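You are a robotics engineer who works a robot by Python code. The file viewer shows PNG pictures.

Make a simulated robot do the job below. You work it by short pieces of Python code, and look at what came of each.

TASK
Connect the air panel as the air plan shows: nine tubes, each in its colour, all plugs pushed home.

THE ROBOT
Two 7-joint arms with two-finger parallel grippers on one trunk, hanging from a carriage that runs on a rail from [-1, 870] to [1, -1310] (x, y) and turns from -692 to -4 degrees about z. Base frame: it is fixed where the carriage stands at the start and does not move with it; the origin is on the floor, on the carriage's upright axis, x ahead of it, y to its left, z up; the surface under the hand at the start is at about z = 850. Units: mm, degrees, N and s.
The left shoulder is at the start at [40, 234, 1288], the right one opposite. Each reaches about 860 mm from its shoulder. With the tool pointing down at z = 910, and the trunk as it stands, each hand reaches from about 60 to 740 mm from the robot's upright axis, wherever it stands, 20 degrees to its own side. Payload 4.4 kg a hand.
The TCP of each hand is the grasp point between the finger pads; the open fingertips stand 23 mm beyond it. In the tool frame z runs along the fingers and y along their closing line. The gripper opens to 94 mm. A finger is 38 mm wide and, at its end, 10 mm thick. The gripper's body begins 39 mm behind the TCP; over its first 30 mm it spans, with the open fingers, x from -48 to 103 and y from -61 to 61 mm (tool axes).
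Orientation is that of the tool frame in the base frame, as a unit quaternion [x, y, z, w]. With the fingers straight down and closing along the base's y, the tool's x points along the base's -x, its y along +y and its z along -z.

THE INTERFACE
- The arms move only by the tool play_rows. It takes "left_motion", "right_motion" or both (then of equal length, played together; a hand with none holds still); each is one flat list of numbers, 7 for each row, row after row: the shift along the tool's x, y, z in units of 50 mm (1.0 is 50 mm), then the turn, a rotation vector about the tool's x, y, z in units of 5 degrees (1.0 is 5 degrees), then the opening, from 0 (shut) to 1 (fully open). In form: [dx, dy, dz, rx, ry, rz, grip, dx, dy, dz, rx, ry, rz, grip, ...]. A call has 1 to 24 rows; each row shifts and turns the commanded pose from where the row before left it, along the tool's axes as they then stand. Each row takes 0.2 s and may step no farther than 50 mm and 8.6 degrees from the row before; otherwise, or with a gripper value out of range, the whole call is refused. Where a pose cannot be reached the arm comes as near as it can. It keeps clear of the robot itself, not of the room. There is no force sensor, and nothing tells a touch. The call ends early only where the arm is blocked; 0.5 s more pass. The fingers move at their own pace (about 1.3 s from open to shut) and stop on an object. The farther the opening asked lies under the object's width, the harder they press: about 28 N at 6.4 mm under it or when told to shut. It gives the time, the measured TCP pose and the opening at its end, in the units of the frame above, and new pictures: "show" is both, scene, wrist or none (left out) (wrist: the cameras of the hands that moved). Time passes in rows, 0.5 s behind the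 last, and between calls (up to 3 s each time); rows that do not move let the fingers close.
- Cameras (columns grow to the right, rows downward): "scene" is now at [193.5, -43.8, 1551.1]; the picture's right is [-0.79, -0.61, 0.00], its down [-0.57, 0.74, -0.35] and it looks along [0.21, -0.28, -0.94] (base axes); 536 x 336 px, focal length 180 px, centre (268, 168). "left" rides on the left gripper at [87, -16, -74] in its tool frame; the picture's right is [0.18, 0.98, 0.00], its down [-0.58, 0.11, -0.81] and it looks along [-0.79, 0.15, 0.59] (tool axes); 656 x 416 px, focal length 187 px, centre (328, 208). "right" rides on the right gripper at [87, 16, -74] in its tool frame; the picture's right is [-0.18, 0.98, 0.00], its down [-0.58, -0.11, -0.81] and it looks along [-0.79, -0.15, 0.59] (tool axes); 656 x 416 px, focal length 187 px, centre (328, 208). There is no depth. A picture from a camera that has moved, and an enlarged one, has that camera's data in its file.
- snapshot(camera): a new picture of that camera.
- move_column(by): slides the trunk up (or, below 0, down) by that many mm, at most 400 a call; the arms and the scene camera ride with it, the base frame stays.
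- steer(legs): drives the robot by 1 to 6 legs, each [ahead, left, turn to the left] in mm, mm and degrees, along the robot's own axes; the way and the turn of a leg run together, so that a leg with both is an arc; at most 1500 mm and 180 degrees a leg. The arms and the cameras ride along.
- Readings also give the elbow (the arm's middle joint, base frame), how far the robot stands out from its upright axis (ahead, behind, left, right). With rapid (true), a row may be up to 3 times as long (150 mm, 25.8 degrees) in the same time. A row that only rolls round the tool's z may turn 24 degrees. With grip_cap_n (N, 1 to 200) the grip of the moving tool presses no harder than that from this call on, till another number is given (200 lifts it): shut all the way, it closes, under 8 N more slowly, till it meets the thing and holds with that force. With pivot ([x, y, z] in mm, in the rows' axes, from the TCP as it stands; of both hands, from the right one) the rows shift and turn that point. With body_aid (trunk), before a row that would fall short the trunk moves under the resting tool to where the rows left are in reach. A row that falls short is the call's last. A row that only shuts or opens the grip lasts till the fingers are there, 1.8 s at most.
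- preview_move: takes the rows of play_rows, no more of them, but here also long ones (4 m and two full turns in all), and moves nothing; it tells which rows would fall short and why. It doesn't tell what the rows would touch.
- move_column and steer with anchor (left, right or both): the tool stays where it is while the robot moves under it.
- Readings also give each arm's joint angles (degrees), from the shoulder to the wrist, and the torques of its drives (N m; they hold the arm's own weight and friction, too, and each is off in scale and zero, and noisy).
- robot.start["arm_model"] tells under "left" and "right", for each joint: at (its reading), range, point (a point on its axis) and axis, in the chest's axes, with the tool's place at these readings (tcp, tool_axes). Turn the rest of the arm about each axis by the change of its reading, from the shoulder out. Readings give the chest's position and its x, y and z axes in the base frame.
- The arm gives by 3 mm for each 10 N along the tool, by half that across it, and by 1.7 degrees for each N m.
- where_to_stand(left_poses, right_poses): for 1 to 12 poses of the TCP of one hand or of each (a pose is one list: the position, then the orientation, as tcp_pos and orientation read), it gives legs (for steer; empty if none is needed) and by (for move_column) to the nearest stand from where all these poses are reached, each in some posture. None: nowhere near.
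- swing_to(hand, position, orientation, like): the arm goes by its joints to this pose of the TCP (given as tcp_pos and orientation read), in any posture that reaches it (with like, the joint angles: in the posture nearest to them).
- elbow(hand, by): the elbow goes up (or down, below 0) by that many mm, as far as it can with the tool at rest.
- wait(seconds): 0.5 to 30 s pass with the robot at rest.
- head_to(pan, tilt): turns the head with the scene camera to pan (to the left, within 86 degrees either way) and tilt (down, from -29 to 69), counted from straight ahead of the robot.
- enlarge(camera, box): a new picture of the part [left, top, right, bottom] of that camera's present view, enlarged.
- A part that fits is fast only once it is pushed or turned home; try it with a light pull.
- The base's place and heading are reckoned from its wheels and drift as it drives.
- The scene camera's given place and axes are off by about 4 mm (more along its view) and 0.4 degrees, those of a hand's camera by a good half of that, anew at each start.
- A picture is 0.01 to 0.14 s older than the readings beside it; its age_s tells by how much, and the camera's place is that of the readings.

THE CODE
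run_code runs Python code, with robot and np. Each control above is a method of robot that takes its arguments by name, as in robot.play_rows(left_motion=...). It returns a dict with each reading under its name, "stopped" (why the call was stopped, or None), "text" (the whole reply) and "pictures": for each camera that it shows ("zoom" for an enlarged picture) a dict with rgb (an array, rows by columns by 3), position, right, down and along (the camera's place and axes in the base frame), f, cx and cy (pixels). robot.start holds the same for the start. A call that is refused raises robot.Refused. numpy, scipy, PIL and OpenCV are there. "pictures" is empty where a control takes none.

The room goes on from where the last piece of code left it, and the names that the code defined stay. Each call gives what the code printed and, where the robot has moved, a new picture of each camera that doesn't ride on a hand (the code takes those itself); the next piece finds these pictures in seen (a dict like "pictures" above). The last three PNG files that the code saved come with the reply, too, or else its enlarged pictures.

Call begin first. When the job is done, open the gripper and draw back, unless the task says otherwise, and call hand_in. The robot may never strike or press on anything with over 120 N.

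Request:
begin()

```text
The code runs in /workdir/runs/start0.
clock: 0.0
left_tcp_pos: [447.8, -32.7, 1139.3]
left_orientation: [0.0, 1.0, 0.0, 0.0]
left_finger_gap: 93.9
left_joint angles: [69.8, 8.6, -64.4, 102.7, 73.7, -115.2, 85.9]
left_joint torques: [19.07, -1.35, 9.79, 0.6, 0.07, -0.03, -0.04]
left_elbow: [394.3, 259.0, 1172.0]
right_tcp_pos: [302.6, -423.0, 1122.4]
right_orientation: [0.0, 1.0, 0.0, 0.0]
right_finger_gap: 94.0
right_joint angles: [8.7, 110.1, -22.1, 136.0, 95.3, -67.1, 39.4]
right_joint torques: [7.13, 14.73, 5.52, 0.21, 0.05, -0.07, 0.13]
right_elbow: [52.0, -589.1, 1410.0]
trunk travel left (down, up): [-425.0, 345.0]
robot x, y, heading: [-5.4, 1.5, -0.1]
stands out: [496.0, 94.0, 330.0, 672.0]
chest position: [1.2, 0.0, 1289.0]
chest axes: [[1.0, 0.0, 0.0], [0.0, 1.0, 0.0], [0.0, 0.0, 1.0]]
head pan, tilt: [-52.6, 69.7]
at 0 s; pictures: scene
```

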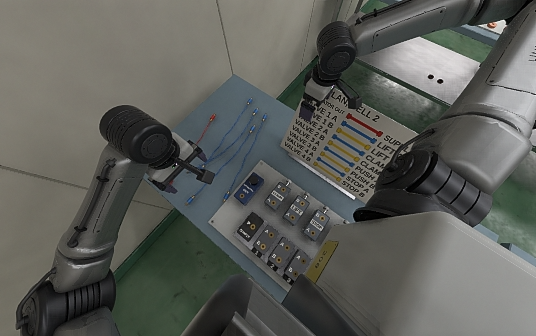

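```python
from PIL import Image
import json
print({k:v for k,v in robot.start.items() if k not in ('pictures',)})
def save(p,name,scale=1):
    im=Image.fromarray(np.asarray(p['rgb']).astype(np.uint8))
    if scale!=1: im=im.resize((int(im.width*scale),int(im.height*scale)),Image.LANCZOS)
    im.save(name)
def info(p): return {k:(np.round(v,3).tolist() if k!='rgb' else v.shape) for k,v in p.items() if not isinstance(v,str)}
l=robot.snapshot(camera='left'); r=robot.snapshot(camera='right')
print(l['text']); 
save(l['pictures']['left'],'l.png',2); save(r['pictures']['right'],'r.png',2)
z=robot.enlarge(camera='scene',box=[270,70,430,210]); print(z['text']); save(z['pictures']['zoom'],'z.png'); print(info(z['pictures']['zoom']))
```

```text
{'stopped': None, 'text': 'clock: 0.0\nleft_tcp_pos: [447.8, -32.7, 1139.3]\nleft_orientation: [0.0, 1.0, 0.0, 0.0]\nleft_finger_gap: 93.9\nleft_joint angles: [69.8, 8.6, -64.4, 102.7, 73.7, -115.2, 85.9]\nleft_joint torques: [19.07, -1.35, 9.79, 0.6, 0.07, -0.03, -0.04]\nleft_elbow: [394.3, 259.0, 1172.0]\nright_tcp_pos: [302.6, -423.0, 1122.4]\nright_orientation: [0.0, 1.0, 0.0, 0.0]\nright_finger_gap: 94.0\nright_joint angles: [8.7, 110.1, -22.1, 136.0, 95.3, -67.1, 39.4]\nright_joint torques: [7.13, 14.73, 5.52, 0.21, 0.05, -0.07, 0.13]\nright_elbow: [52.0, -589.1, 1410.0]\ntrunk travel left (down, up): [-425.0, 345.0]\nrobot x, y, heading: [-5.4, 1.5, -0.1]\nstands out: [496.0, 94.0, 330.0, 672.0]\nchest position: [1.2, 0.0, 1289.0]\nchest axes: [[1.0, 0.0, 0.0], [0.0, 1.0, 0.0], [0.0, 0.0, 1.0]]\nhead pan, tilt: [-52.6, 69.7]', 'clock': 0.0, 'left_tcp_pos': [447.8, -32.7, 1139.3], 'left_orientation': [0.0, 1.0, 0.0, 0.0], 'left_finger_gap': 93.9, 'left_joint angles': [69.8, 8.6, -64.4, 102.7, 73.7, -115.2, 85.9], 'left_joint torques':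 [19.07, -1.35, 9.79, 0.6, 0.07, -0.03, -0.04], 'left_elbow': [394.3, 259.0, 1172.0], 'right_tcp_pos': [302.6, -423.0, 1122.4], 'right_orientation': [0.0, 1.0, 0.0, 0.0], 'right_finger_gap': 94.0, 'right_joint angles': [8.7, 110.1, -22.1, 136.0, 95.3, -67.1, 39.4], 'right_joint torques': [7.13, 14.73, 5.52, 0.21, 0.05, -0.07, 0.13], 'right_elbow': [52.0, -589.1, 1410.0], 'trunk travel left (down, up)': [-425.0, 345.0], 'robot x, y, heading': [-5.4, 1.5, -0.1], 'stands out': [496.0, 94.0, 330.0, 672.0], 'chest position': [1.2, 0.0, 1289.0], 'chest axes': [[1.0, 0.0, 0.0], [0.0, 1.0, 0.0], [0.0, 0.0, 1.0]], 'head pan, tilt': [-52.6, 69.7], 'arm_model': {'left': {'at': [69.84, 8.57, -64.4, 102.67, 73.72, -115.17, 85.89], 'range': [[-66.0, 170.0], [-23.0, 147.0], [-147.0, 147.0], [2.0, 144.0], [-164.0, 164.0], [-115.0, 115.0], [-172.0, 172.0]], 'point': [[40.0, 161.4, 0.0], [40.0, 234.3, 0.0], [144.3, 251.1, -38.3], [396.2, 262.3, -116.3], [433.2, 166.7, -80.0], [447.6, -33.1, 14.1], [447.6, -33.1, -40.9]], 'axis': [[0.0, -1.0, 0.0], [0.3446, 0.0, 0.9388], [-0.9283, -0.1491, 0.3407], [-0.2503, -0.4272, -0.8688], [-0.0648, 0.9028, -0.4252], [-0.9974, -0.0716, 0.0], [0.0, -0.0001, 1.0]], 'slides': [False, False, False, False, False, False, False], 'tcp': [447.6, -33.1, -147.9], 'tool_axes': [[-1.0, 0.0, 0.0], [0.0, 1.0, 0.0001], [0.0, 0.0001, -1.0]]}, 'right': {'at': [8.73, 110.13, -22.1, 135.98, 95.32, -67.09, 39.41], 'range': [[-66.0, 170.0], [-23.0, 147.0], [-147.0, 147.0], [2.0, 144.0], [-164.0, 164.0], [-115.0, 115.0], [-172.0, 172.0]], 'point': [[40.0, -161.4, 0.0], [40.0, -234.4, 0.0], [34.1, -339.8, 38.2], [50.8, -590.0, 120.9], [145.5, -552.4, 83.0], [302.9, -422.8, -3.2], [302.9, -422.9, -58.2]], 'axis': [[0.0, -1.0, 0.0], [-0.9884, 0.0, -0.1517], [-0.0522, -0.9389,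 0.3402], [0.2399, 0.3189, 0.9169], [0.7111, 0.5852, -0.3896], [0.6358, -0.7719, 0.001], [0.0003, -0.0011, -1.0]], 'slides': [False, False, False, False, False, False, False], 'tcp': [302.9, -423.0, -165.2], 'tool_axes': [[-1.0, -0.0011, -0.0003], [-0.0011, 1.0, -0.0011], [0.0003, -0.0011, -1.0]]}}}
taken
2.40 times; it has an f, cx and cy of its own
{'position': [193.5, -43.8, 1551.1], 'right': [-0.794, -0.607, 0.0], 'down': [-0.57, 0.745, -0.347], 'along': [0.211, -0.276, -0.938], 'f': 431.1, 'cx': 71.2, 'cy': 235.2, 'age_s': 0.047, 'rgb': (336, 536, 3)}
at 0 s; pictures: l.png, r.png, z.png
```

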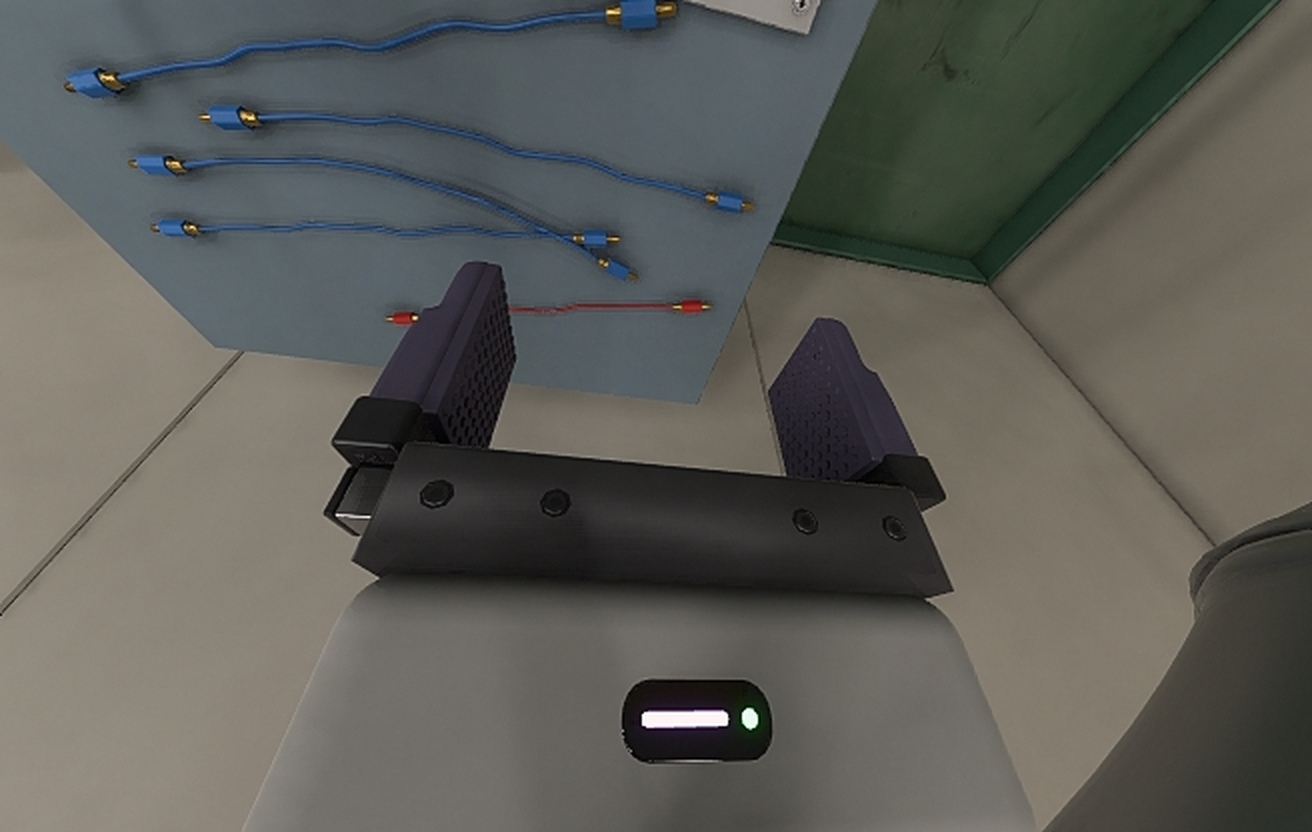

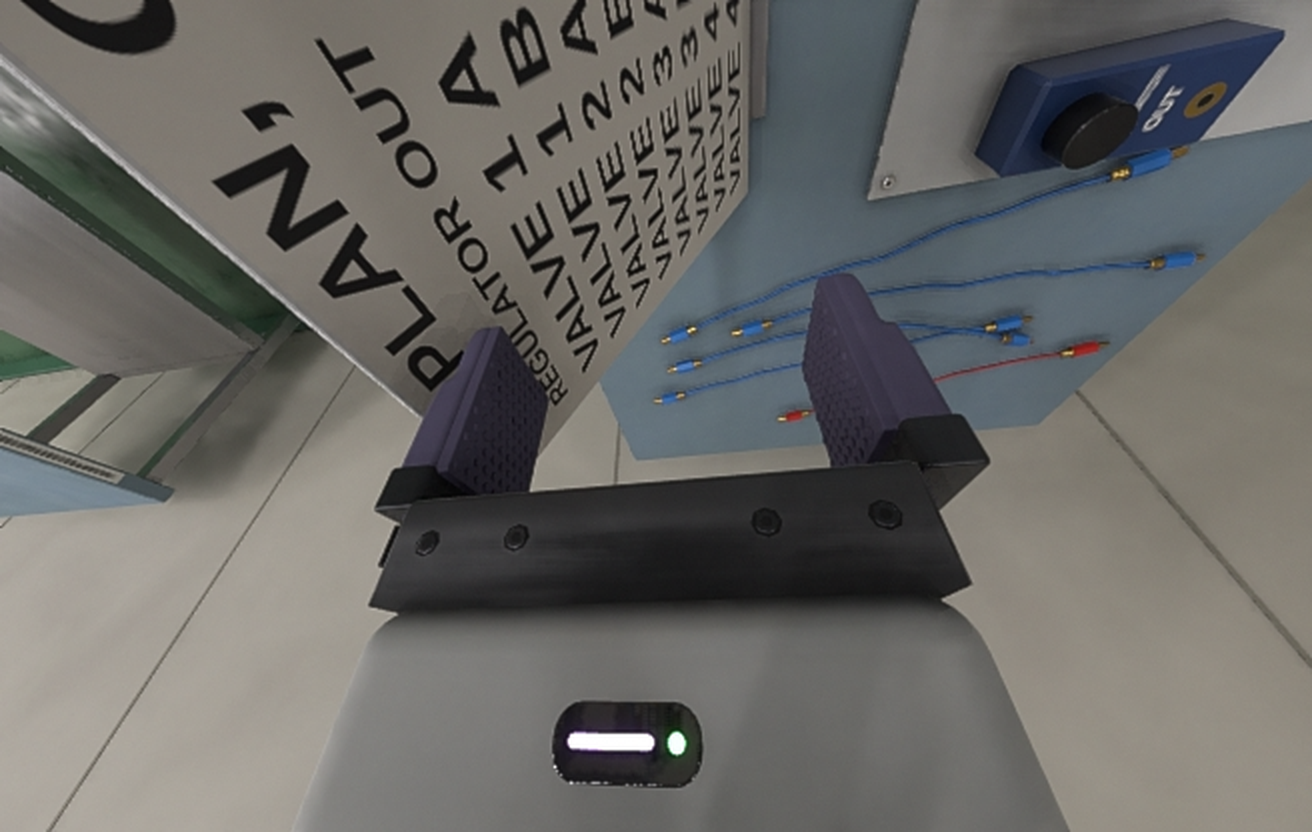

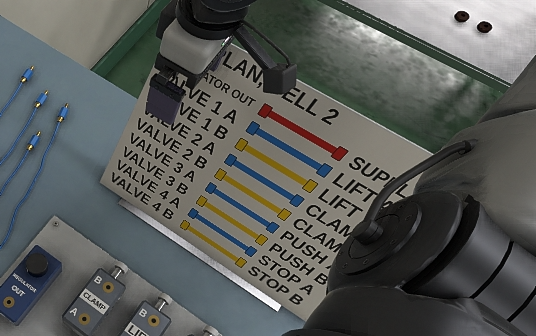

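```python
from scipy.spatial.transform import Rotation as Rot
import cv2
def ray(p,u,v):
    d=np.array(p['along'])+np.array(p['right'])*(u-p['cx'])/p['f']+np.array(p['down'])*(v-p['cy'])/p['f']
    return np.array(p['position'],float),d/np.linalg.norm(d)
def onz(p,u,v,z=850):
    o,d=ray(p,u,v); return o+d*(z-o[2])/d[2]
def proj(p,X):
    d=np.array(X,float)-np.array(p['position'])
    a=d@np.array(p['along'])
    return np.array([p['cx']+p['f']*(d@np.array(p['right']))/a, p['cy']+p['f']*(d@np.array(p['down']))/a]).T
s=robot.snapshot(camera='scene')['pictures']['scene']
for n,(u,v) in dict(c1=(234,74),c2=(143,175),pan1=(261,160),pan2=(208,222),red=(213,117),b1=(250,103),b2=(190,200),b3=(226,196),board1=(280,150),board2=(352,199)).items(): print(n,onz(s,u,v).round())
z=robot.enlarge(camera='scene',box=[200,150,360,300]); save(z['pictures']['zoom'],'z.png',2)
h=robot.head_to(pan=-86,tilt=60); save(h['pictures']['scene'],'h.png',2); print(info(h['pictures']['scene']))
```

```text
c1 [ 805. -554.  850.]
c2 [740.  86. 850.]
pan1 [ 397. -261.  850.]
pan2 [399.  58. 850.]
red [ 708. -296.  850.]
b1 [ 622. -462.  850.]
b2 [512.  41. 850.]
b3 [411. -56. 850.]
board1 [ 360. -347.  850.]
board2 [  12. -347.  850.]
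{'position': [164.8, -67.0, 1561.4], 'right': [-0.998, -0.071, 0.0], 'down': [-0.062, 0.865, -0.499], 'along': [0.035, -0.497, -0.867], 'f': 179.6, 'cx': 268.0, 'cy': 168.0, 'age_s': 0.044, 'rgb': (336, 536, 3)}
at 1 s; pictures: scene, z.png, h.png
```

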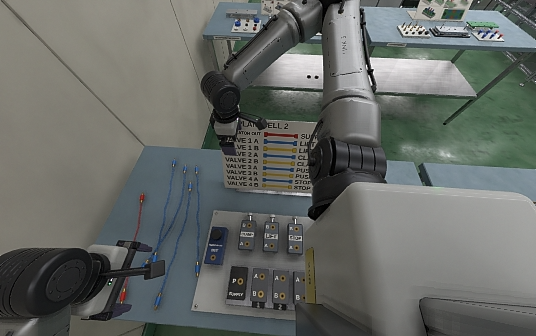

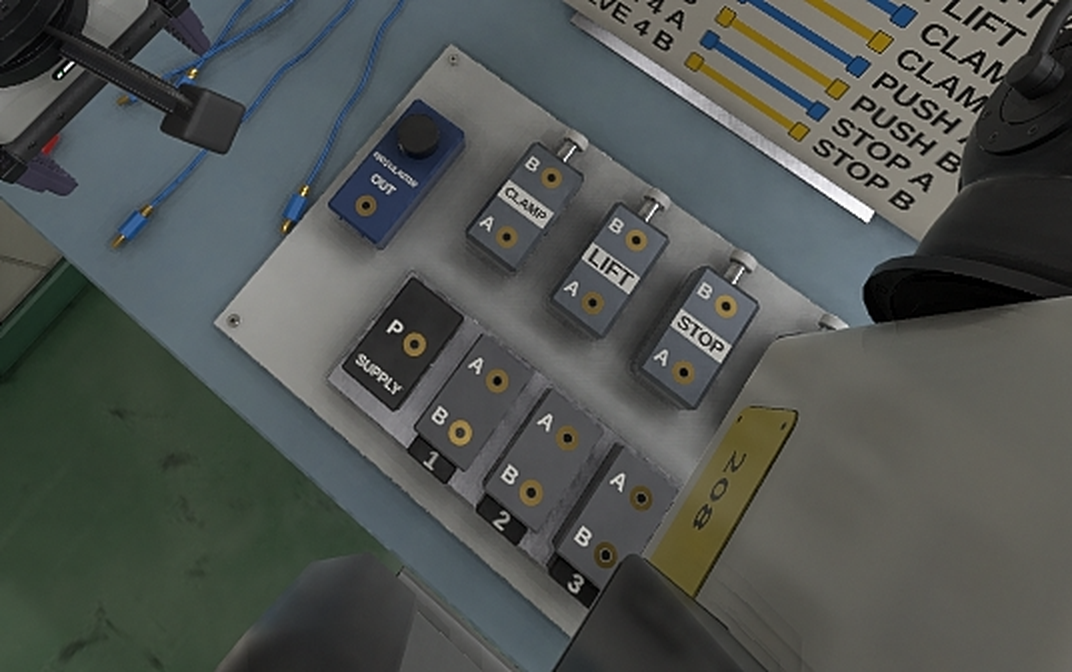

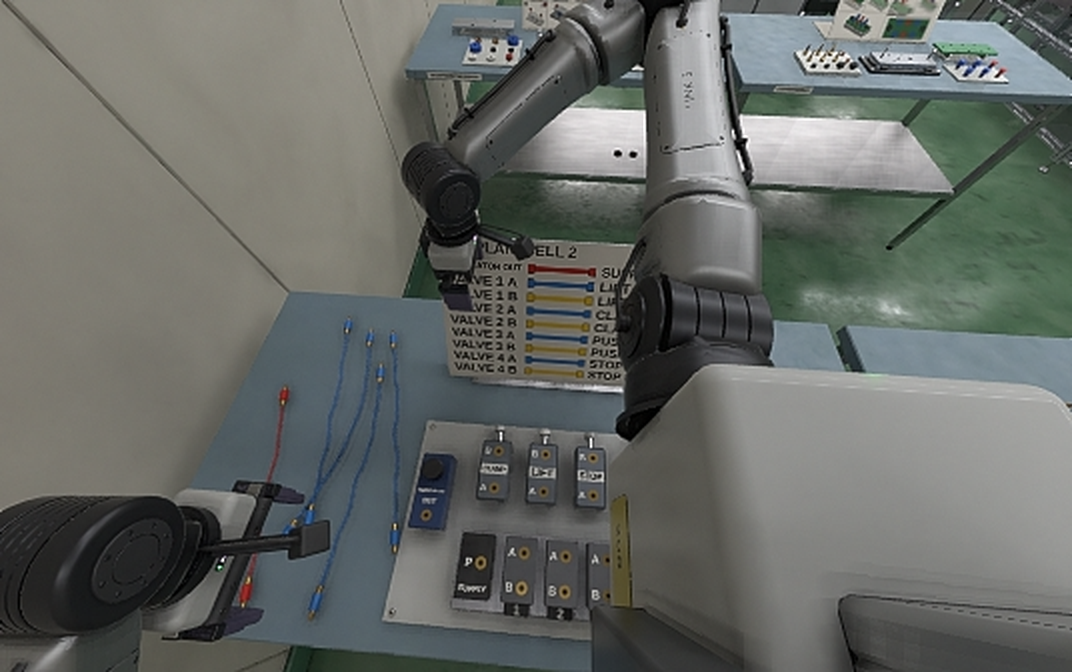

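```python
lp=l['pictures']['left']; rp=r['pictures']['right']
print('corner floor',onz(lp,494,141,0).round(), onz(lp,640,0,0).round(), onz(lp,388,121,0).round())
print('table corners',onz(lp,108,173).round(),onz(lp,349,201).round(),onz(lp,439,0).round())
def tri(obs):
    A=np.zeros((3,3));b=np.zeros(3)
    rs=[ray(*o) for o in obs]
    for o,d in rs:
        M=np.eye(3)-np.outer(d,d);A+=M;b+=M@o
    X=np.linalg.solve(A,b)
    return X,[round(float(np.linalg.norm(np.cross(X-o,d))),2) for o,d in rs]
m=robot.move_column(by=200); print(m['text'])
h1=robot.head_to(pan=-86,tilt=50); save(h1['pictures']['scene'],'h1.png',2)
h2=robot.head_to(pan=86,tilt=30); save(h2['pictures']['scene'],'h2.png',2)
h3=robot.head_to(pan=20,tilt=30); save(h3['pictures']['scene'],'h3.png',2)
```

```text
corner floor [ 945. 1307.    0.] [ 232. 1313.    0.] [946. 471.   0.]
table corners [ 803. -553.  850.] [802. 100. 850.] [371. 100. 850.]
clock: 4.5
left_tcp_pos: [448.4, -33.0, 1339.4]
left_orientation: [0.0, 1.0, 0.0, 0.0]
left_finger_gap: 93.9
left_joint angles: [70.1, 8.5, -64.2, 102.7, 74.0, -115.4, 86.0]
left_joint torques: [18.91, -2.0, 9.5, 0.05, 0.08, -0.05, -0.02]
left_elbow: [396.2, 261.6, 1369.3]
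right_tcp_pos: [303.5, -422.9, 1321.8]
right_orientation: [0.0, 1.0, 0.0, 0.0]
right_finger_gap: 94.0
right_joint angles: [9.0, 110.3, -22.0, 135.9, 95.8, -67.3, 39.2]
right_joint torques: [7.39, 15.29, 5.68, -0.1, 0.19, -0.15, 0.08]
right_elbow: [51.7, -590.8, 1608.6]
trunk travel left (down, up): [-625.0, 145.0]
robot x, y, heading: [-5.4, 1.5, -0.1]
stands out: [496.0, 94.0, 330.0, 671.0]
chest position: [-0.4, -0.9, 1484.3]
chest axes: [[1.0, 0.0, 0.0001], [0.0, 1.0, -0.0001], [-0.0001, 0.0001, 1.0]]
head pan, tilt: [-85.9, 60.1]
at 10 s; pictures: scene, h1.png, h2.png, h3.png
```

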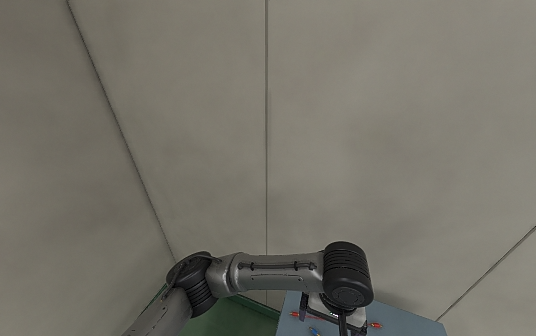

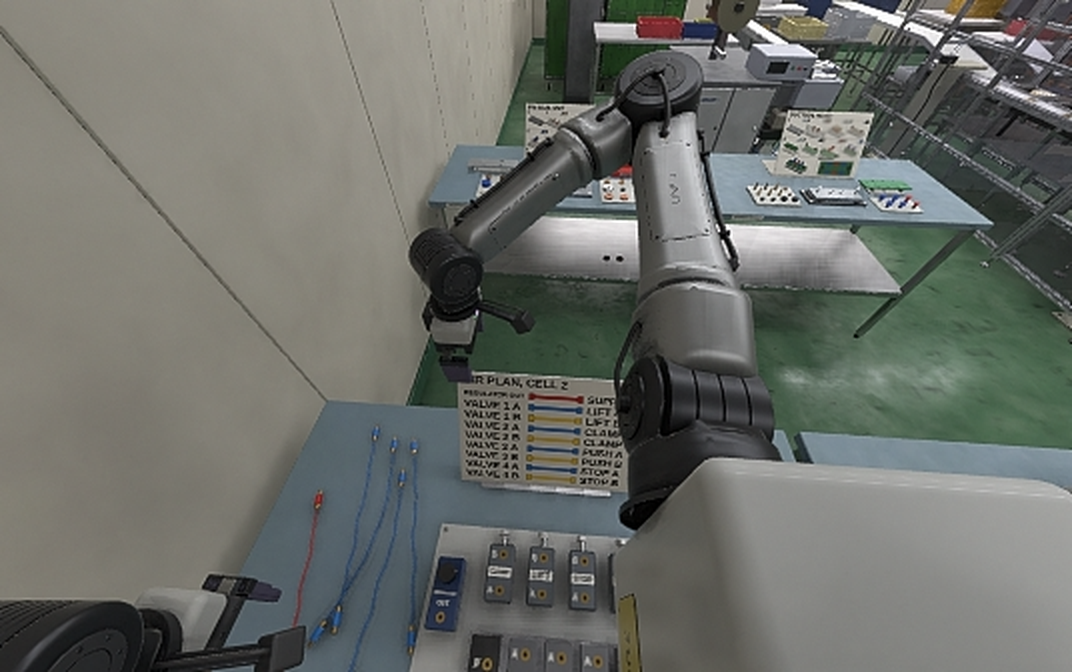

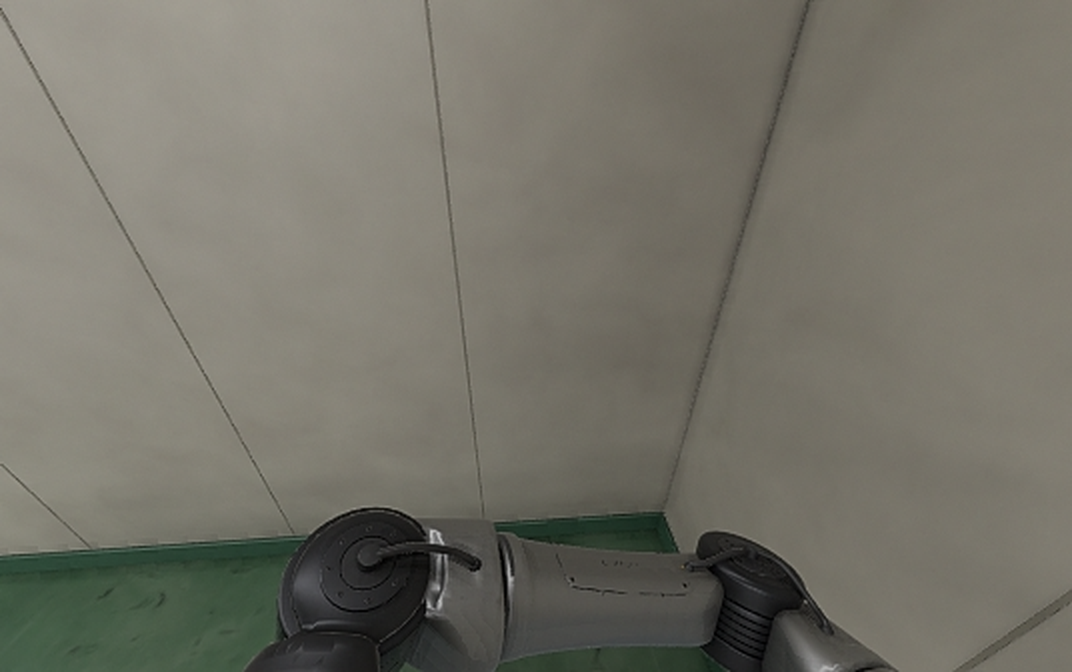

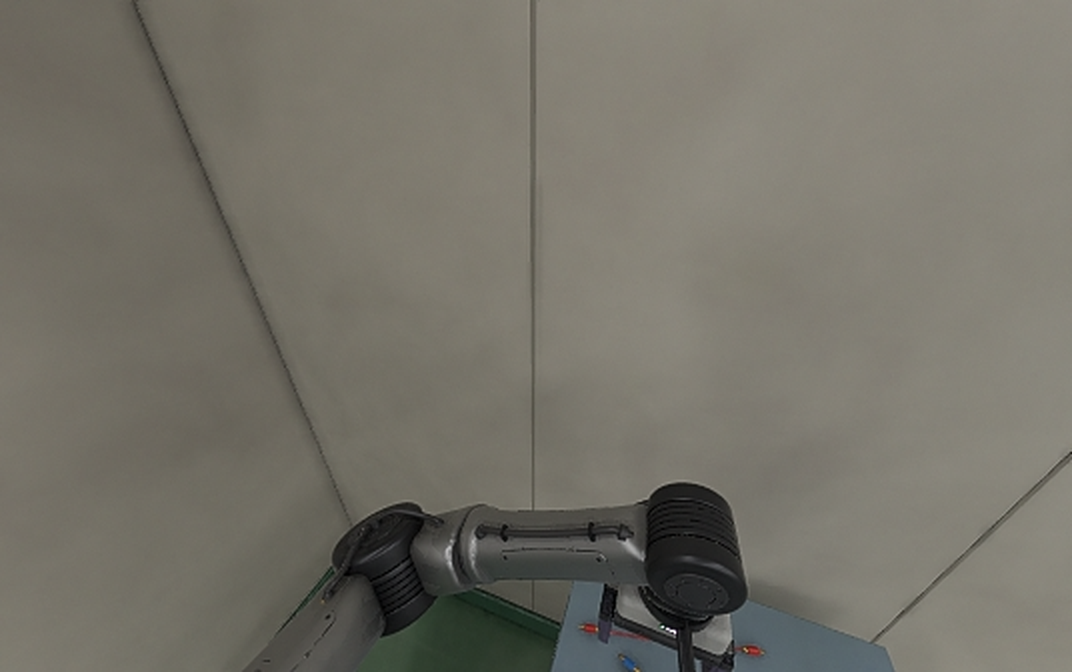

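```python
m=robot.steer(legs=[[0,350,0]]); print(m['text'])
h=robot.head_to(pan=-86,tilt=50); save(h['pictures']['scene'],'h1.png',2)
m=robot.steer(legs=[[0,0,-45]]); print(m['stopped']); save(m['pictures']['scene'],'h2.png',2)
```

```text
clock: 12.8
left_tcp_pos: [447.3, 314.2, 1340.8]
left_orientation: [0.0, 1.0, 0.0, 0.0]
left_finger_gap: 93.9
left_joint angles: [70.1, 8.5, -64.2, 102.7, 74.0, -115.4, 86.0]
left_joint torques: [18.91, -1.45, 9.17, -0.12, 0.02, -0.11, 0.0]
left_elbow: [395.8, 609.8, 1368.9]
right_tcp_pos: [304.1, -75.4, 1323.0]
right_orientation: [0.0, 1.0, 0.0, 0.0]
right_finger_gap: 94.0
right_joint angles: [9.0, 110.3, -21.9, 135.9, 95.8, -67.3, 39.2]
right_joint torques: [7.39, 14.92, 5.53, -0.45, 0.19, -0.03, 0.05]
right_elbow: [51.5, -241.5, 1603.8]
trunk travel left (down, up): [-622.0, 148.0]
robot x, y, heading: [-1.8, 347.6, 0.2]
stands out: [496.0, 94.0, 329.0, 671.0]
chest position: [-0.0, 347.7, 1484.4]
chest axes: [[1.0, 0.0, 0.0], [0.0, 1.0, -0.0002], [0.0, 0.0002, 1.0]]
head pan, tilt: [20.1, 30.0]
None
at 18 s; pictures: scene, h1.png, h2.png
```

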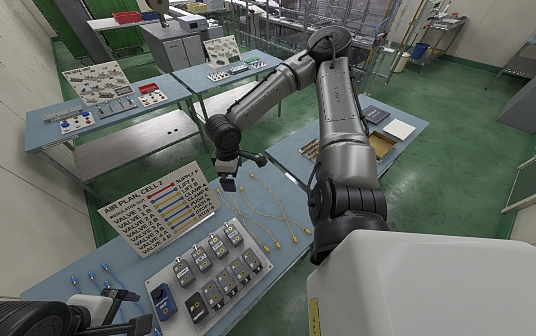

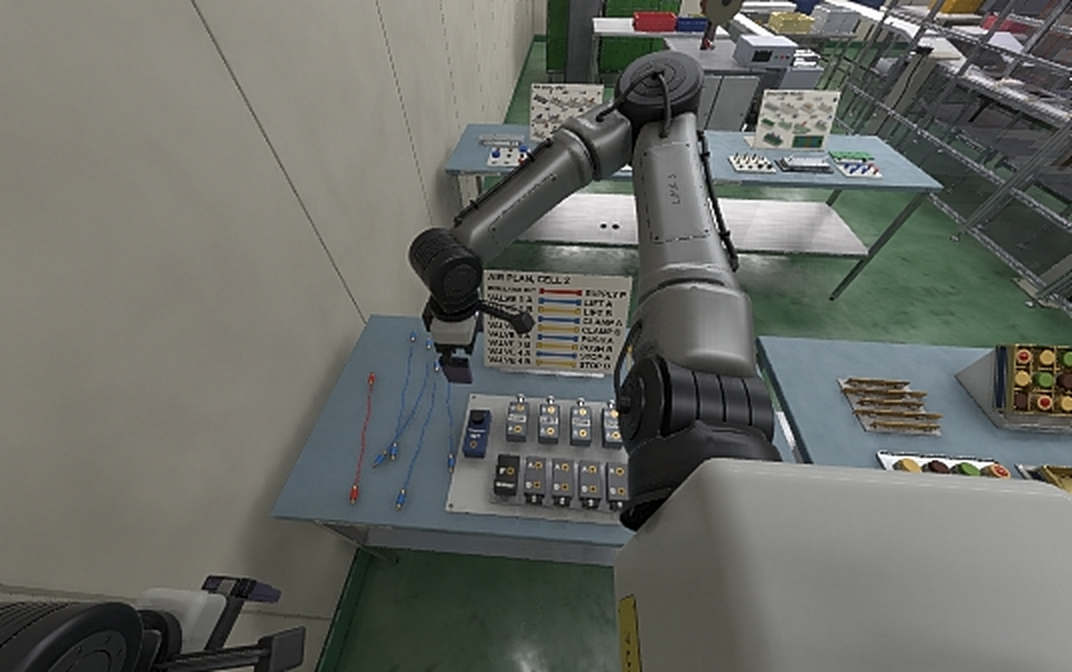

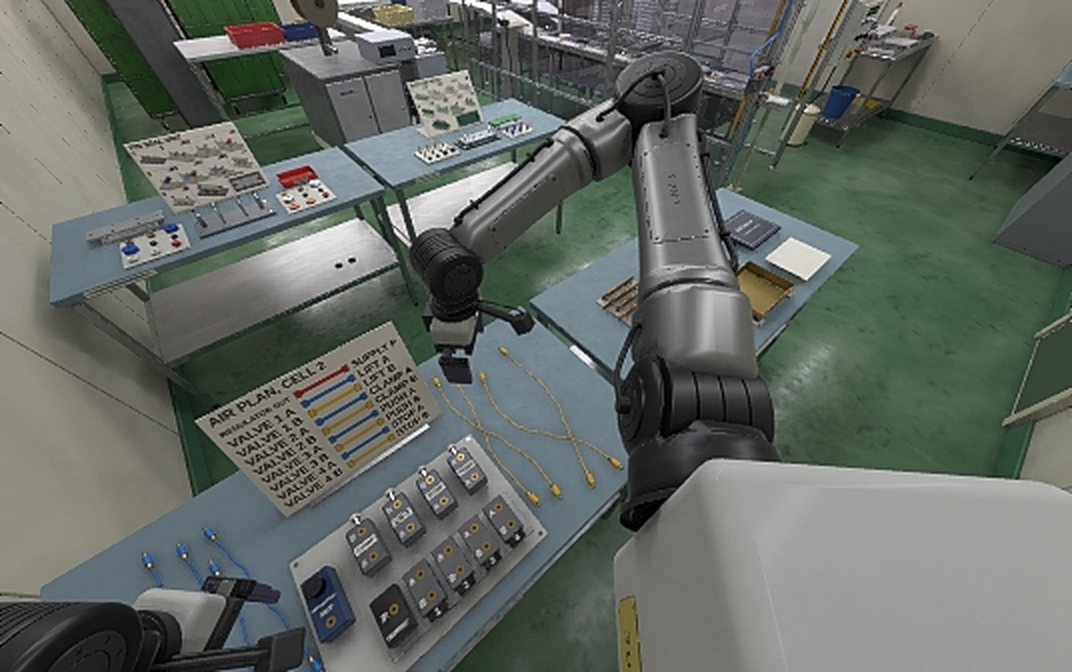

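```python
m=robot.steer(legs=[[0,0,-45]]); print(m['text'])
h=robot.head_to(pan=0,tilt=60); save(h['pictures']['scene'],'h1.png',2); print(info(h['pictures']['scene']))
```

```text
clock: 19.9
left_tcp_pos: [-31.0, -98.9, 1340.6]
left_orientation: [0.706, 0.708, 0.001, 0.001]
left_finger_gap: 93.9
left_joint angles: [70.1, 8.5, -64.2, 102.6, 74.0, -115.4, 86.1]
left_joint torques: [18.91, -1.22, 9.94, 0.56, -0.02, 0.09, -0.1]
left_elbow: [264.5, -46.5, 1373.6]
right_tcp_pos: [-421.3, 41.8, 1322.6]
right_orientation: [0.705, 0.709, -0.001, 0.0]
right_finger_gap: 94.0
right_joint angles: [9.1, 110.4, -22.0, 136.0, 95.8, -67.2, 39.2]
right_joint torques: [6.32, 13.9, 5.64, -0.31, 0.12, -0.13, 0.13]
right_elbow: [-589.9, 295.3, 1608.9]
trunk travel left (down, up): [-622.0, 148.0]
robot x, y, heading: [4.0, 344.8, -89.9]
stands out: [496.0, 94.0, 329.0, 671.0]
chest position: [0.5, 347.6, 1484.8]
chest axes: [[0.0037, -1.0, 0.0], [1.0, 0.0037, -0.0001], [0.0001, 0.0, 1.0]]
head pan, tilt: [-85.9, 50.0]
{'position': [1.1, 120.3, 1758.6], 'right': [-1.0, -0.004, 0.0], 'down': [-0.004, 0.866, -0.499], 'along': [0.002, -0.499, -0.866], 'f': 179.6, 'cx': 268.0, 'cy': 168.0, 'age_s': 0.033, 'rgb': (336, 536, 3)}
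at 22 s; pictures: scene, h1.png
```

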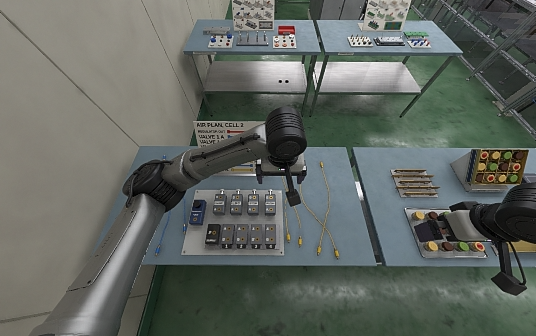

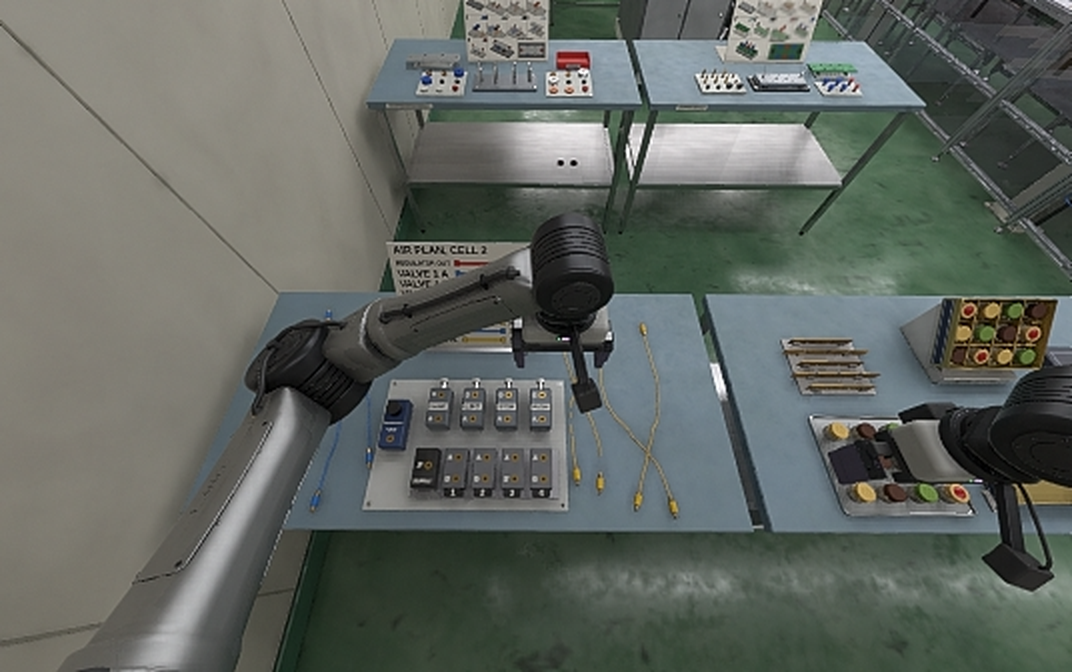

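```python
ST={'last':m}
GR={'left':1.0,'right':1.0}
def upd(r):
    if 'left_tcp_pos' in r: ST['last']=r
    return r
def pose(h):
    r=ST['last']; return np.array(r[h+'_tcp_pos'],float), Rot.from_quat(r[h+'_orientation'])
def Rdown(xdir_deg):
    # tool z down, tool x points along base azimuth xdir_deg
    a=np.radians(xdir_deg); x=np.array([np.cos(a),np.sin(a),0]); z=np.array([0,0,-1.]); 
    return Rot.from_matrix(np.c_[x,np.cross(z,x),z])
def Rxz(x,z):
    z=np.array(z,float); z/=np.linalg.norm(z); x=np.array(x,float); x=x-z*(x@z); x/=np.linalg.norm(x)
    return Rot.from_matrix(np.c_[x,np.cross(z,x),z])
def plan(p0,R0,p1,R1,g,step=40,astep=7,n=None):
    p1=np.array(p1,float)
    rv=(R0.inv()*R1).as_rotvec()
    if n is None: n=max(1,int(np.ceil(max(np.linalg.norm(p1-p0)/step,np.degrees(np.linalg.norm(rv))/astep))))
    rows=[]
    for i in range(n):
        Ri=R0*Rot.from_rotvec(rv*i/n)
        rows.append(list(Ri.inv().apply((p1-p0)/n)/50)+list(np.degrees(rv/n)/5)+[g])
    return rows
def play(h,rows,**kw):
    r=None
    for i in range(0,len(rows),24):
        fl=[float(x) for row in rows[i:i+24] for x in row]
        r=upd(robot.play_rows(**{h+'_motion':fl},**kw))
        if r['stopped']:
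            print('STOPPED',r['stopped']); break
    return r
def goto(h,p=None,R=None,g=None,step=40,astep=7,quiet=False,**kw):
    p0,R0=pose(h)
    if p is None: p=p0
    if R is None: R=R0
    if g is not None: GR[h]=g
    r=play(h,plan(p0,R0,p,R,GR[h],step,astep),**kw)
    p1,R1=pose(h)
    if not quiet: print(h,'at',p1,'err',(p1-p).round(1),'ang',round(np.degrees((R.inv()*R1).magnitude()),2),'gap',r[h+'_finger_gap'],'J',r[h+'_joint angles'],'elb',r[h+'_elbow'])
    return r
def prev(h,wps):
    p0,R0=pose(h); rows=[]
    for p,R in wps:
        rows+=plan(p0,R0,p,R,GR[h],n=1); p0,R0=np.array(p,float),R
    r=robot.preview_move(**{h+'_motion':[float(x) for row in rows for x in row]})
    return r['text']
def snap(c): return robot.snapshot(camera=c)['pictures'][c]
def zoom(c,box): return robot.enlarge(camera=c,box=[int(round(b)) for b in box])['pictures']['zoom']
upd(h)
print(prev('left',[([480,-20,1340],Rdown(90))]))
r=goto('left',[480,-20,1340],Rdown(90))
s=snap('scene')
z1=zoom('scene',[185,112,285,182]); save(z1,'z1.png',2)
z2=zoom('scene',[178,185,290,260]); save(z2,'z2.png',2)
```

```text
every row is in reach
left at [ 479.5  -23.7 1340.8] err [-0.5 -3.7  0.8] ang 0.32 gap 93.9 J [78.6, 89.5, -75.4, 118.6, 91.5, -92.9, 29.2] elb [610.6, 276.0, 1489.4]
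at 26 s; pictures: scene, z1.png, z2.png
```

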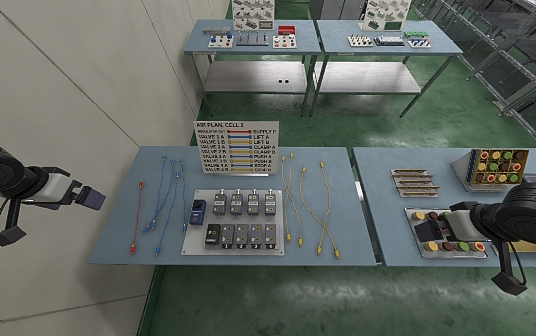

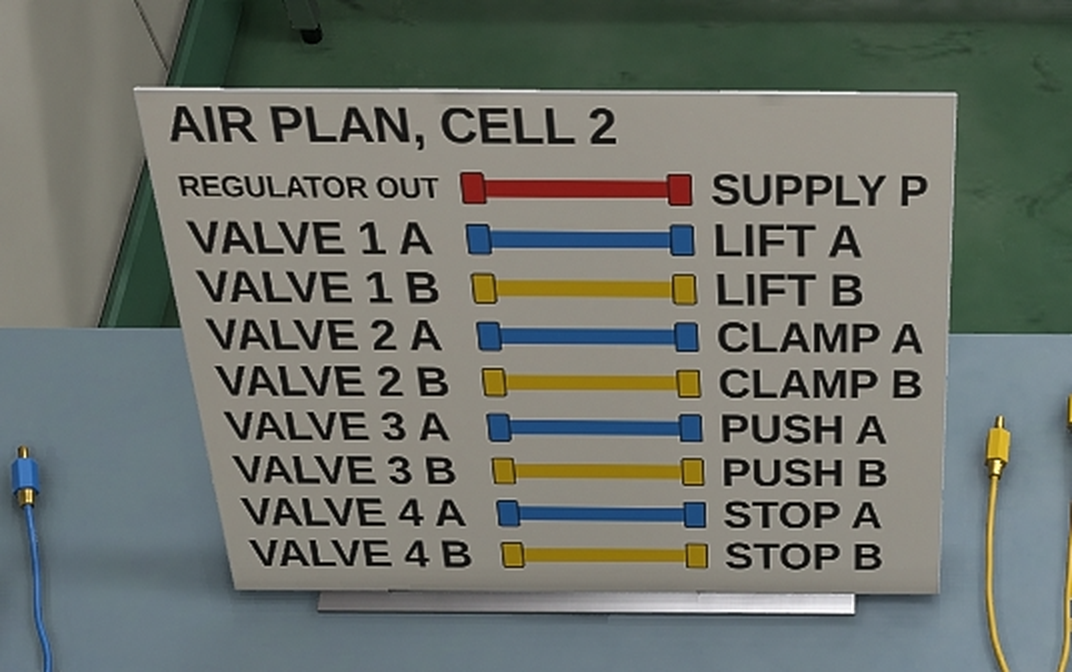

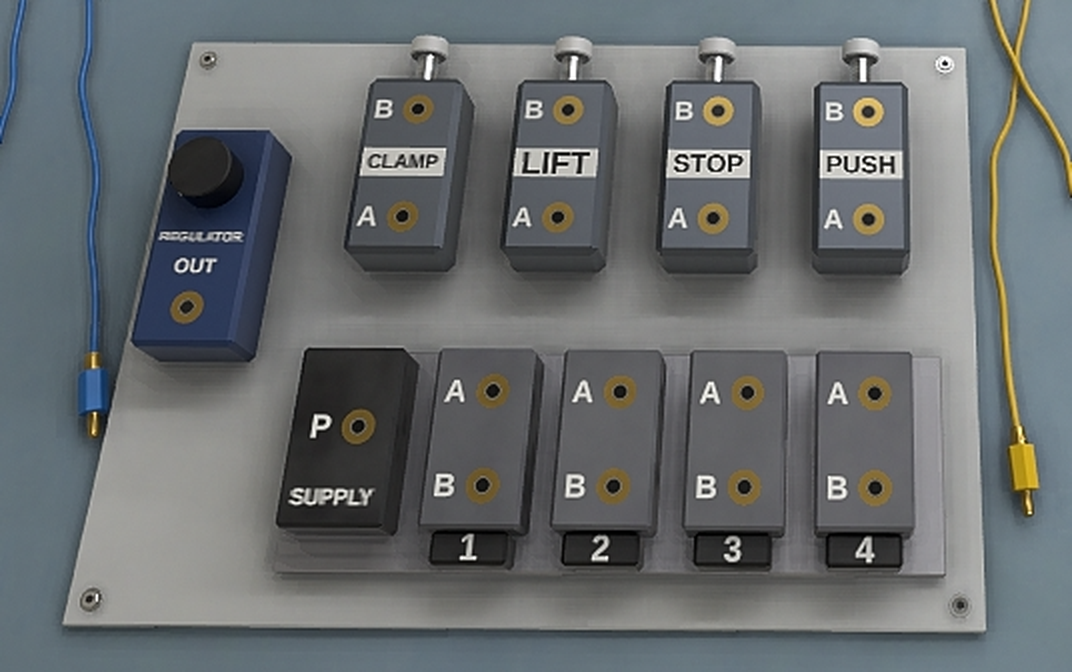

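```python
import time
S0=s; Z_panel0=z2
y=np.array([0,-0.5,-0.866]); zt=np.array([-1.,0,0]); 
Rs=Rxz(np.cross(y,zt),zt); print(Rs.as_matrix().round(2))
print(prev('left',[([0,-110,1360],Rs)]))
```

```text
[[ 0.    0.   -1.  ]
 [ 0.87 -0.5   0.  ]
 [-0.5  -0.87  0.  ]]
every row is in reach
at 26 s; pictures: scene
```

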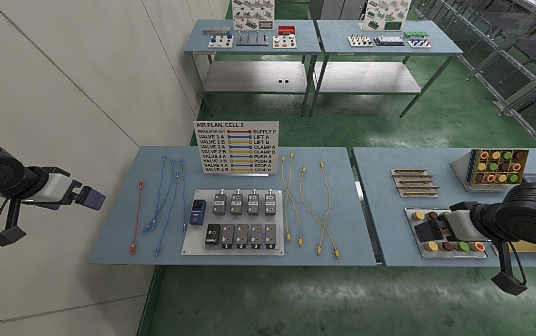

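```python
r=goto('left',[-30,-110,1360],Rs)
s=snap('scene')
c=proj(s,pose('left')[0]+pose('left')[1].apply([20,0,-70]))
z=zoom('scene',[c[0]-80,c[1]-50,c[0]+80,c[1]+50])
from PIL import ImageDraw
def overlay_tool(z,h,name,ys=(0,),sc=2,xs=range(-60,121,20),zs=range(-200,41,20)):
    p,R=pose(h)
    im=Image.fromarray(z['rgb']).resize((z['rgb'].shape[1]*sc,z['rgb'].shape[0]*sc),Image.LANCZOS); d=ImageDraw.Draw(im)
    for yy in ys:
        for x in xs:
            for zz in zs:
                u=proj(z,p+R.apply([x,yy,zz]))*sc
                d.ellipse([u[0]-1.5,u[1]-1.5,u[0]+1.5,u[1]+1.5],fill=(255,0,0) if (x==0 or zz==0) else (255,255,0))
    im.save(name)
overlay_tool(z,'left','z1.png')
r=goto('left',g=0.0); r=play('left',[[0]*6+[0]])
z=zoom('scene',[c[0]-80,c[1]-50,c[0]+80,c[1]+50]); overlay_tool(z,'left','z2.png')
save(snap('left'),'l.png',2)
```

```text
left at [ -31.1 -105.3 1359.6] err [-1.1  4.7 -0.4] ang 0.45 gap 93.9 J [51.1, 32.3, -61.9, 111.7, 119.9, -27.5, 4.2] elb [413.9, 40.4, 1287.5]
left at [ -31.  -105.4 1359.6] err [ 0.1 -0.1  0. ] ang 0.0 gap 0.1 J [51.1, 32.3, -61.9, 111.7, 119.9, -27.5, 4.2] elb [413.9, 40.4, 1287.5]
at 31 s; pictures: scene, z1.png, z2.png, l.png
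```

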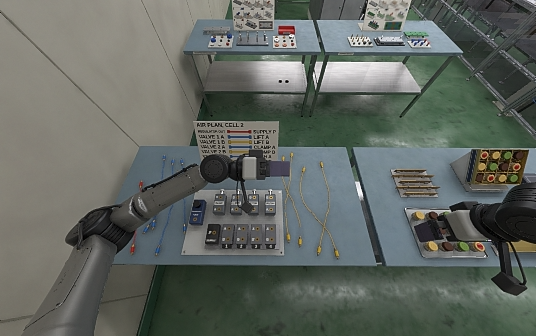

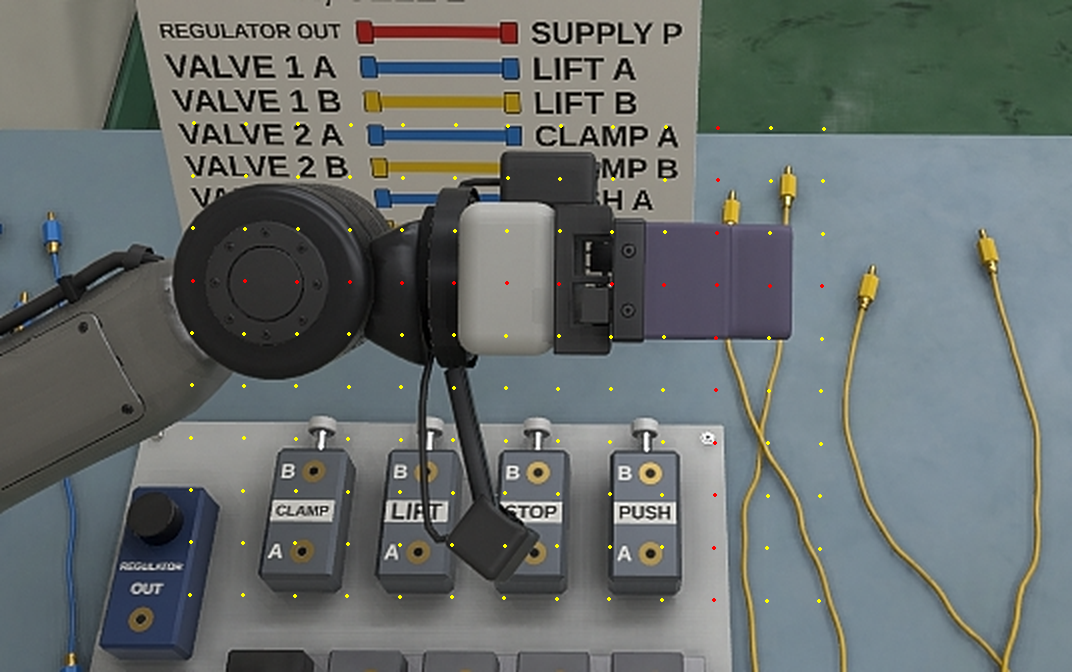

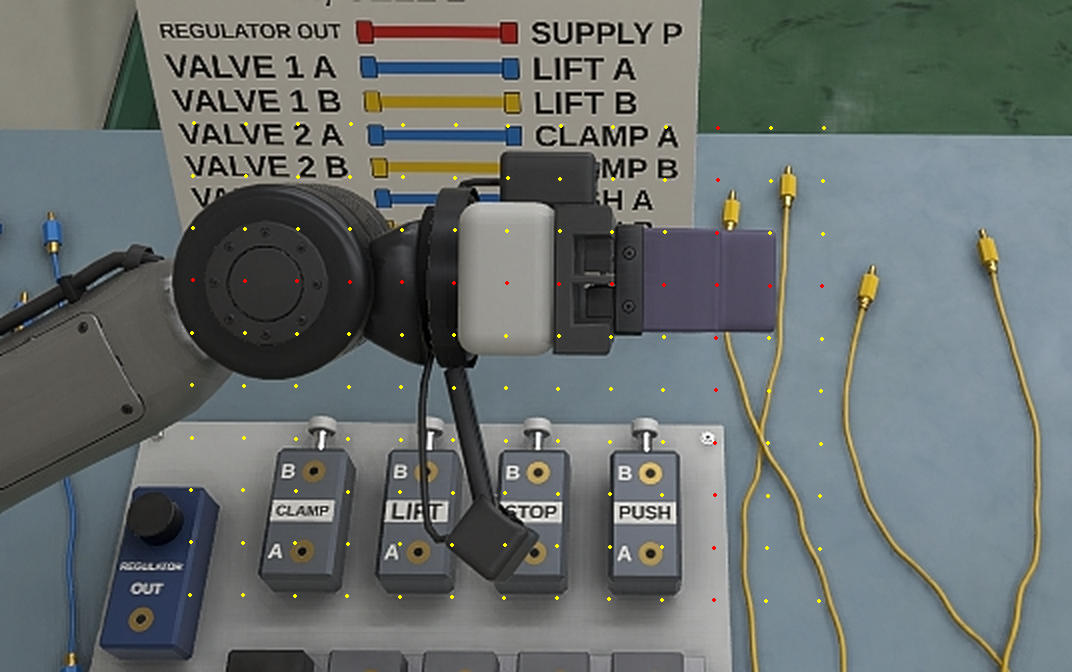

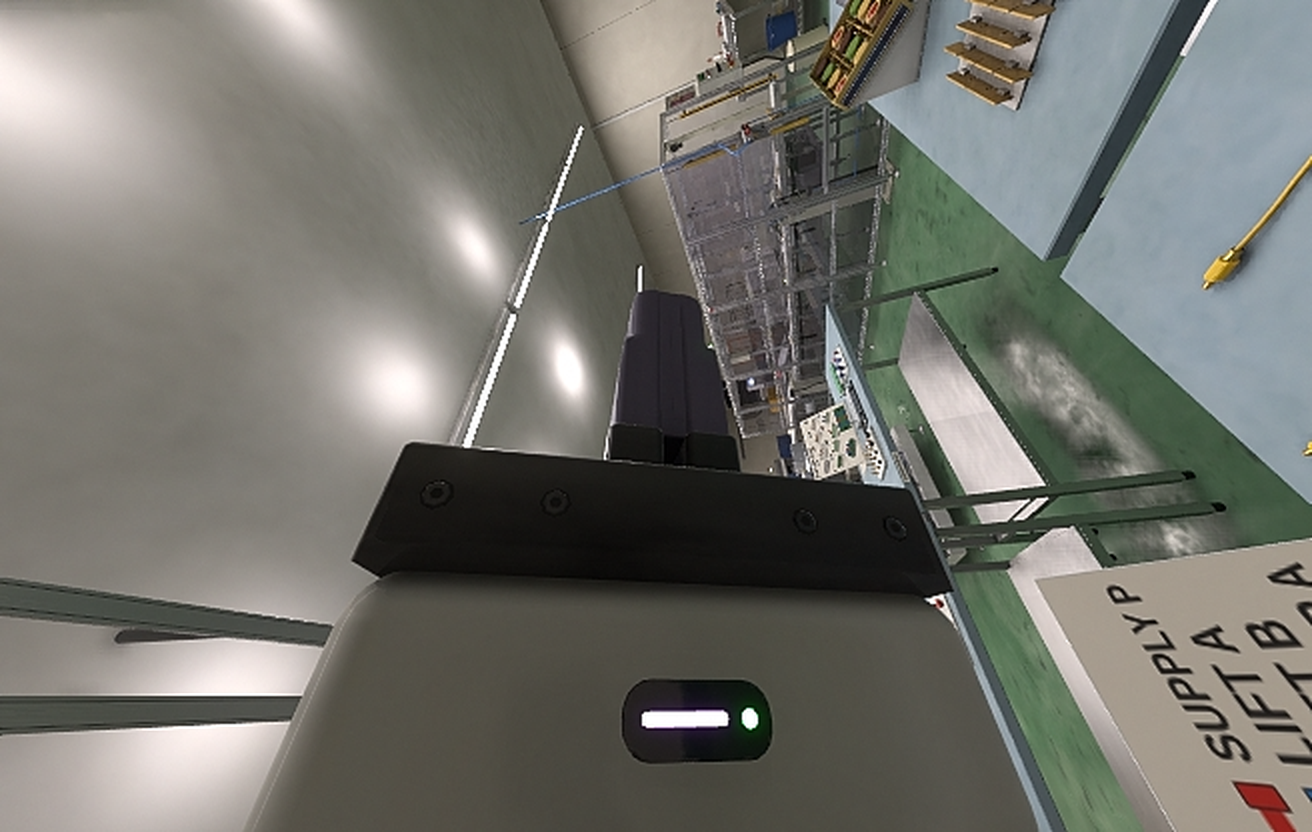

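```python
r=goto('left',[450,-20,1340],Rdown(90),g=1.0)
m=upd(robot.move_column(by=-200)); print(m['text'])
h=upd(robot.head_to(pan=0,tilt=69)); S1=h['pictures']['scene']; save(S1,'h1.png',2)
```

```text
left at [ 449.2  -20.5 1340.4] err [-0.8 -0.5  0.4] ang 0.51 gap 93.8 J [79.1, 87.4, -75.5, 122.4, 91.6, -93.7, 34.7] elb [606.9, 263.4, 1483.7]
clock: 38.4
left_tcp_pos: [448.9, -20.5, 1142.6]
left_orientation: [0.708, 0.706, 0.003, 0.0]
left_finger_gap: 93.8
left_joint angles: [82.6, 87.5, -79.2, 122.4, 91.6, -93.4, 34.7]
left_joint torques: [7.51, 1.97, 9.65, -2.31, -0.02, 0.07, -0.04]
left_elbow: [610.2, 261.6, 1286.4]
right_tcp_pos: [-422.3, 41.3, 1121.9]
right_orientation: [0.705, 0.71, -0.001, 0.001]
right_finger_gap: 94.0
right_joint angles: [9.0, 110.4, -22.0, 135.9, 95.8, -67.2, 39.2]
right_joint torques: [6.36, 14.13, 5.16, 0.07, 0.01, -0.04, 0.11]
right_elbow: [-588.5, 293.3, 1408.5]
trunk travel left (down, up): [-422.0, 348.0]
robot x, y, heading: [4.0, 344.8, -89.8]
stands out: [426.0, 94.0, 677.0, 671.0]
chest position: [0.0, 347.1, 1286.1]
chest axes: [[0.0047, -1.0, 0.0001], [1.0, 0.0047, 0.0], [0.0, 0.0001, 1.0]]
head pan, tilt: [0.0, 60.0]
at 40 s; pictures: scene, h1.png
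```

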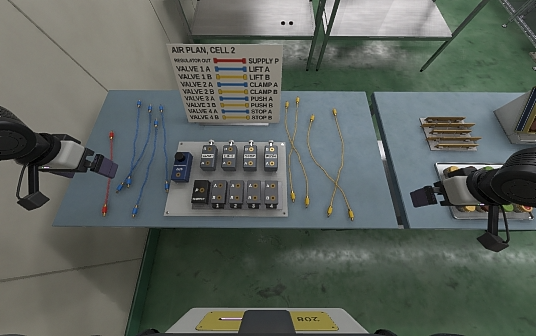

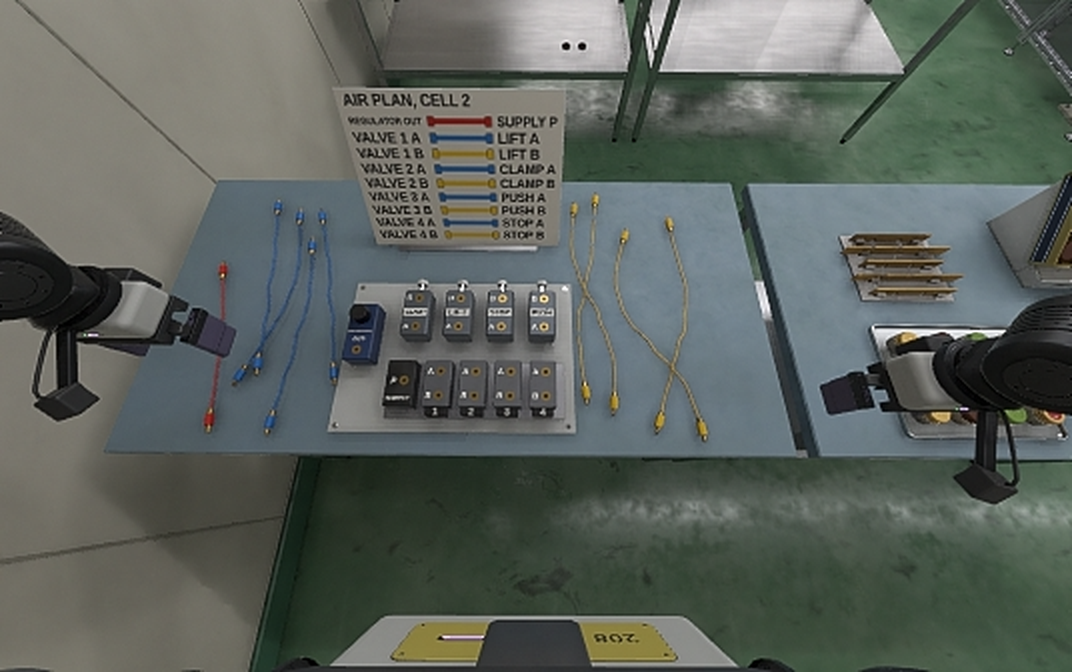

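```python
def Rt(az,t): return Rdown(az)*Rot.from_rotvec([0,np.radians(t),0])
CAM={'left':np.array([87,-16,-74.]),'right':np.array([87,16,-74.])}
def zoom_at(c,X,half_mm=40,base=None):
    p=base or snap(c)
    u=proj(p,X); d=(np.array(X)-p['position'])@np.array(p['along'])
    H,W=p['rgb'].shape[:2]
    hw=max(half_mm*p['f']/d*W/H,W/12); hh=hw*H/W
    hw=min(hw,W/2);hh=min(hh,H/2)
    cx=np.clip(u[0],hw,W-hw); cy=np.clip(u[1],hh,H-hh)
    return zoom(c,[cx-hw,cy-hh,cx+hw,cy+hh])
P=np.array([512,41,857.])
R=Rt(90,30); p=P+[0,0,150]-R.apply(CAM['left'])
print(p); print(prev('left',[(p,R)]))
```

```text
[528.           2.65578987 899.41412012]
every row is in reach
at 40 s; pictures: scene
```

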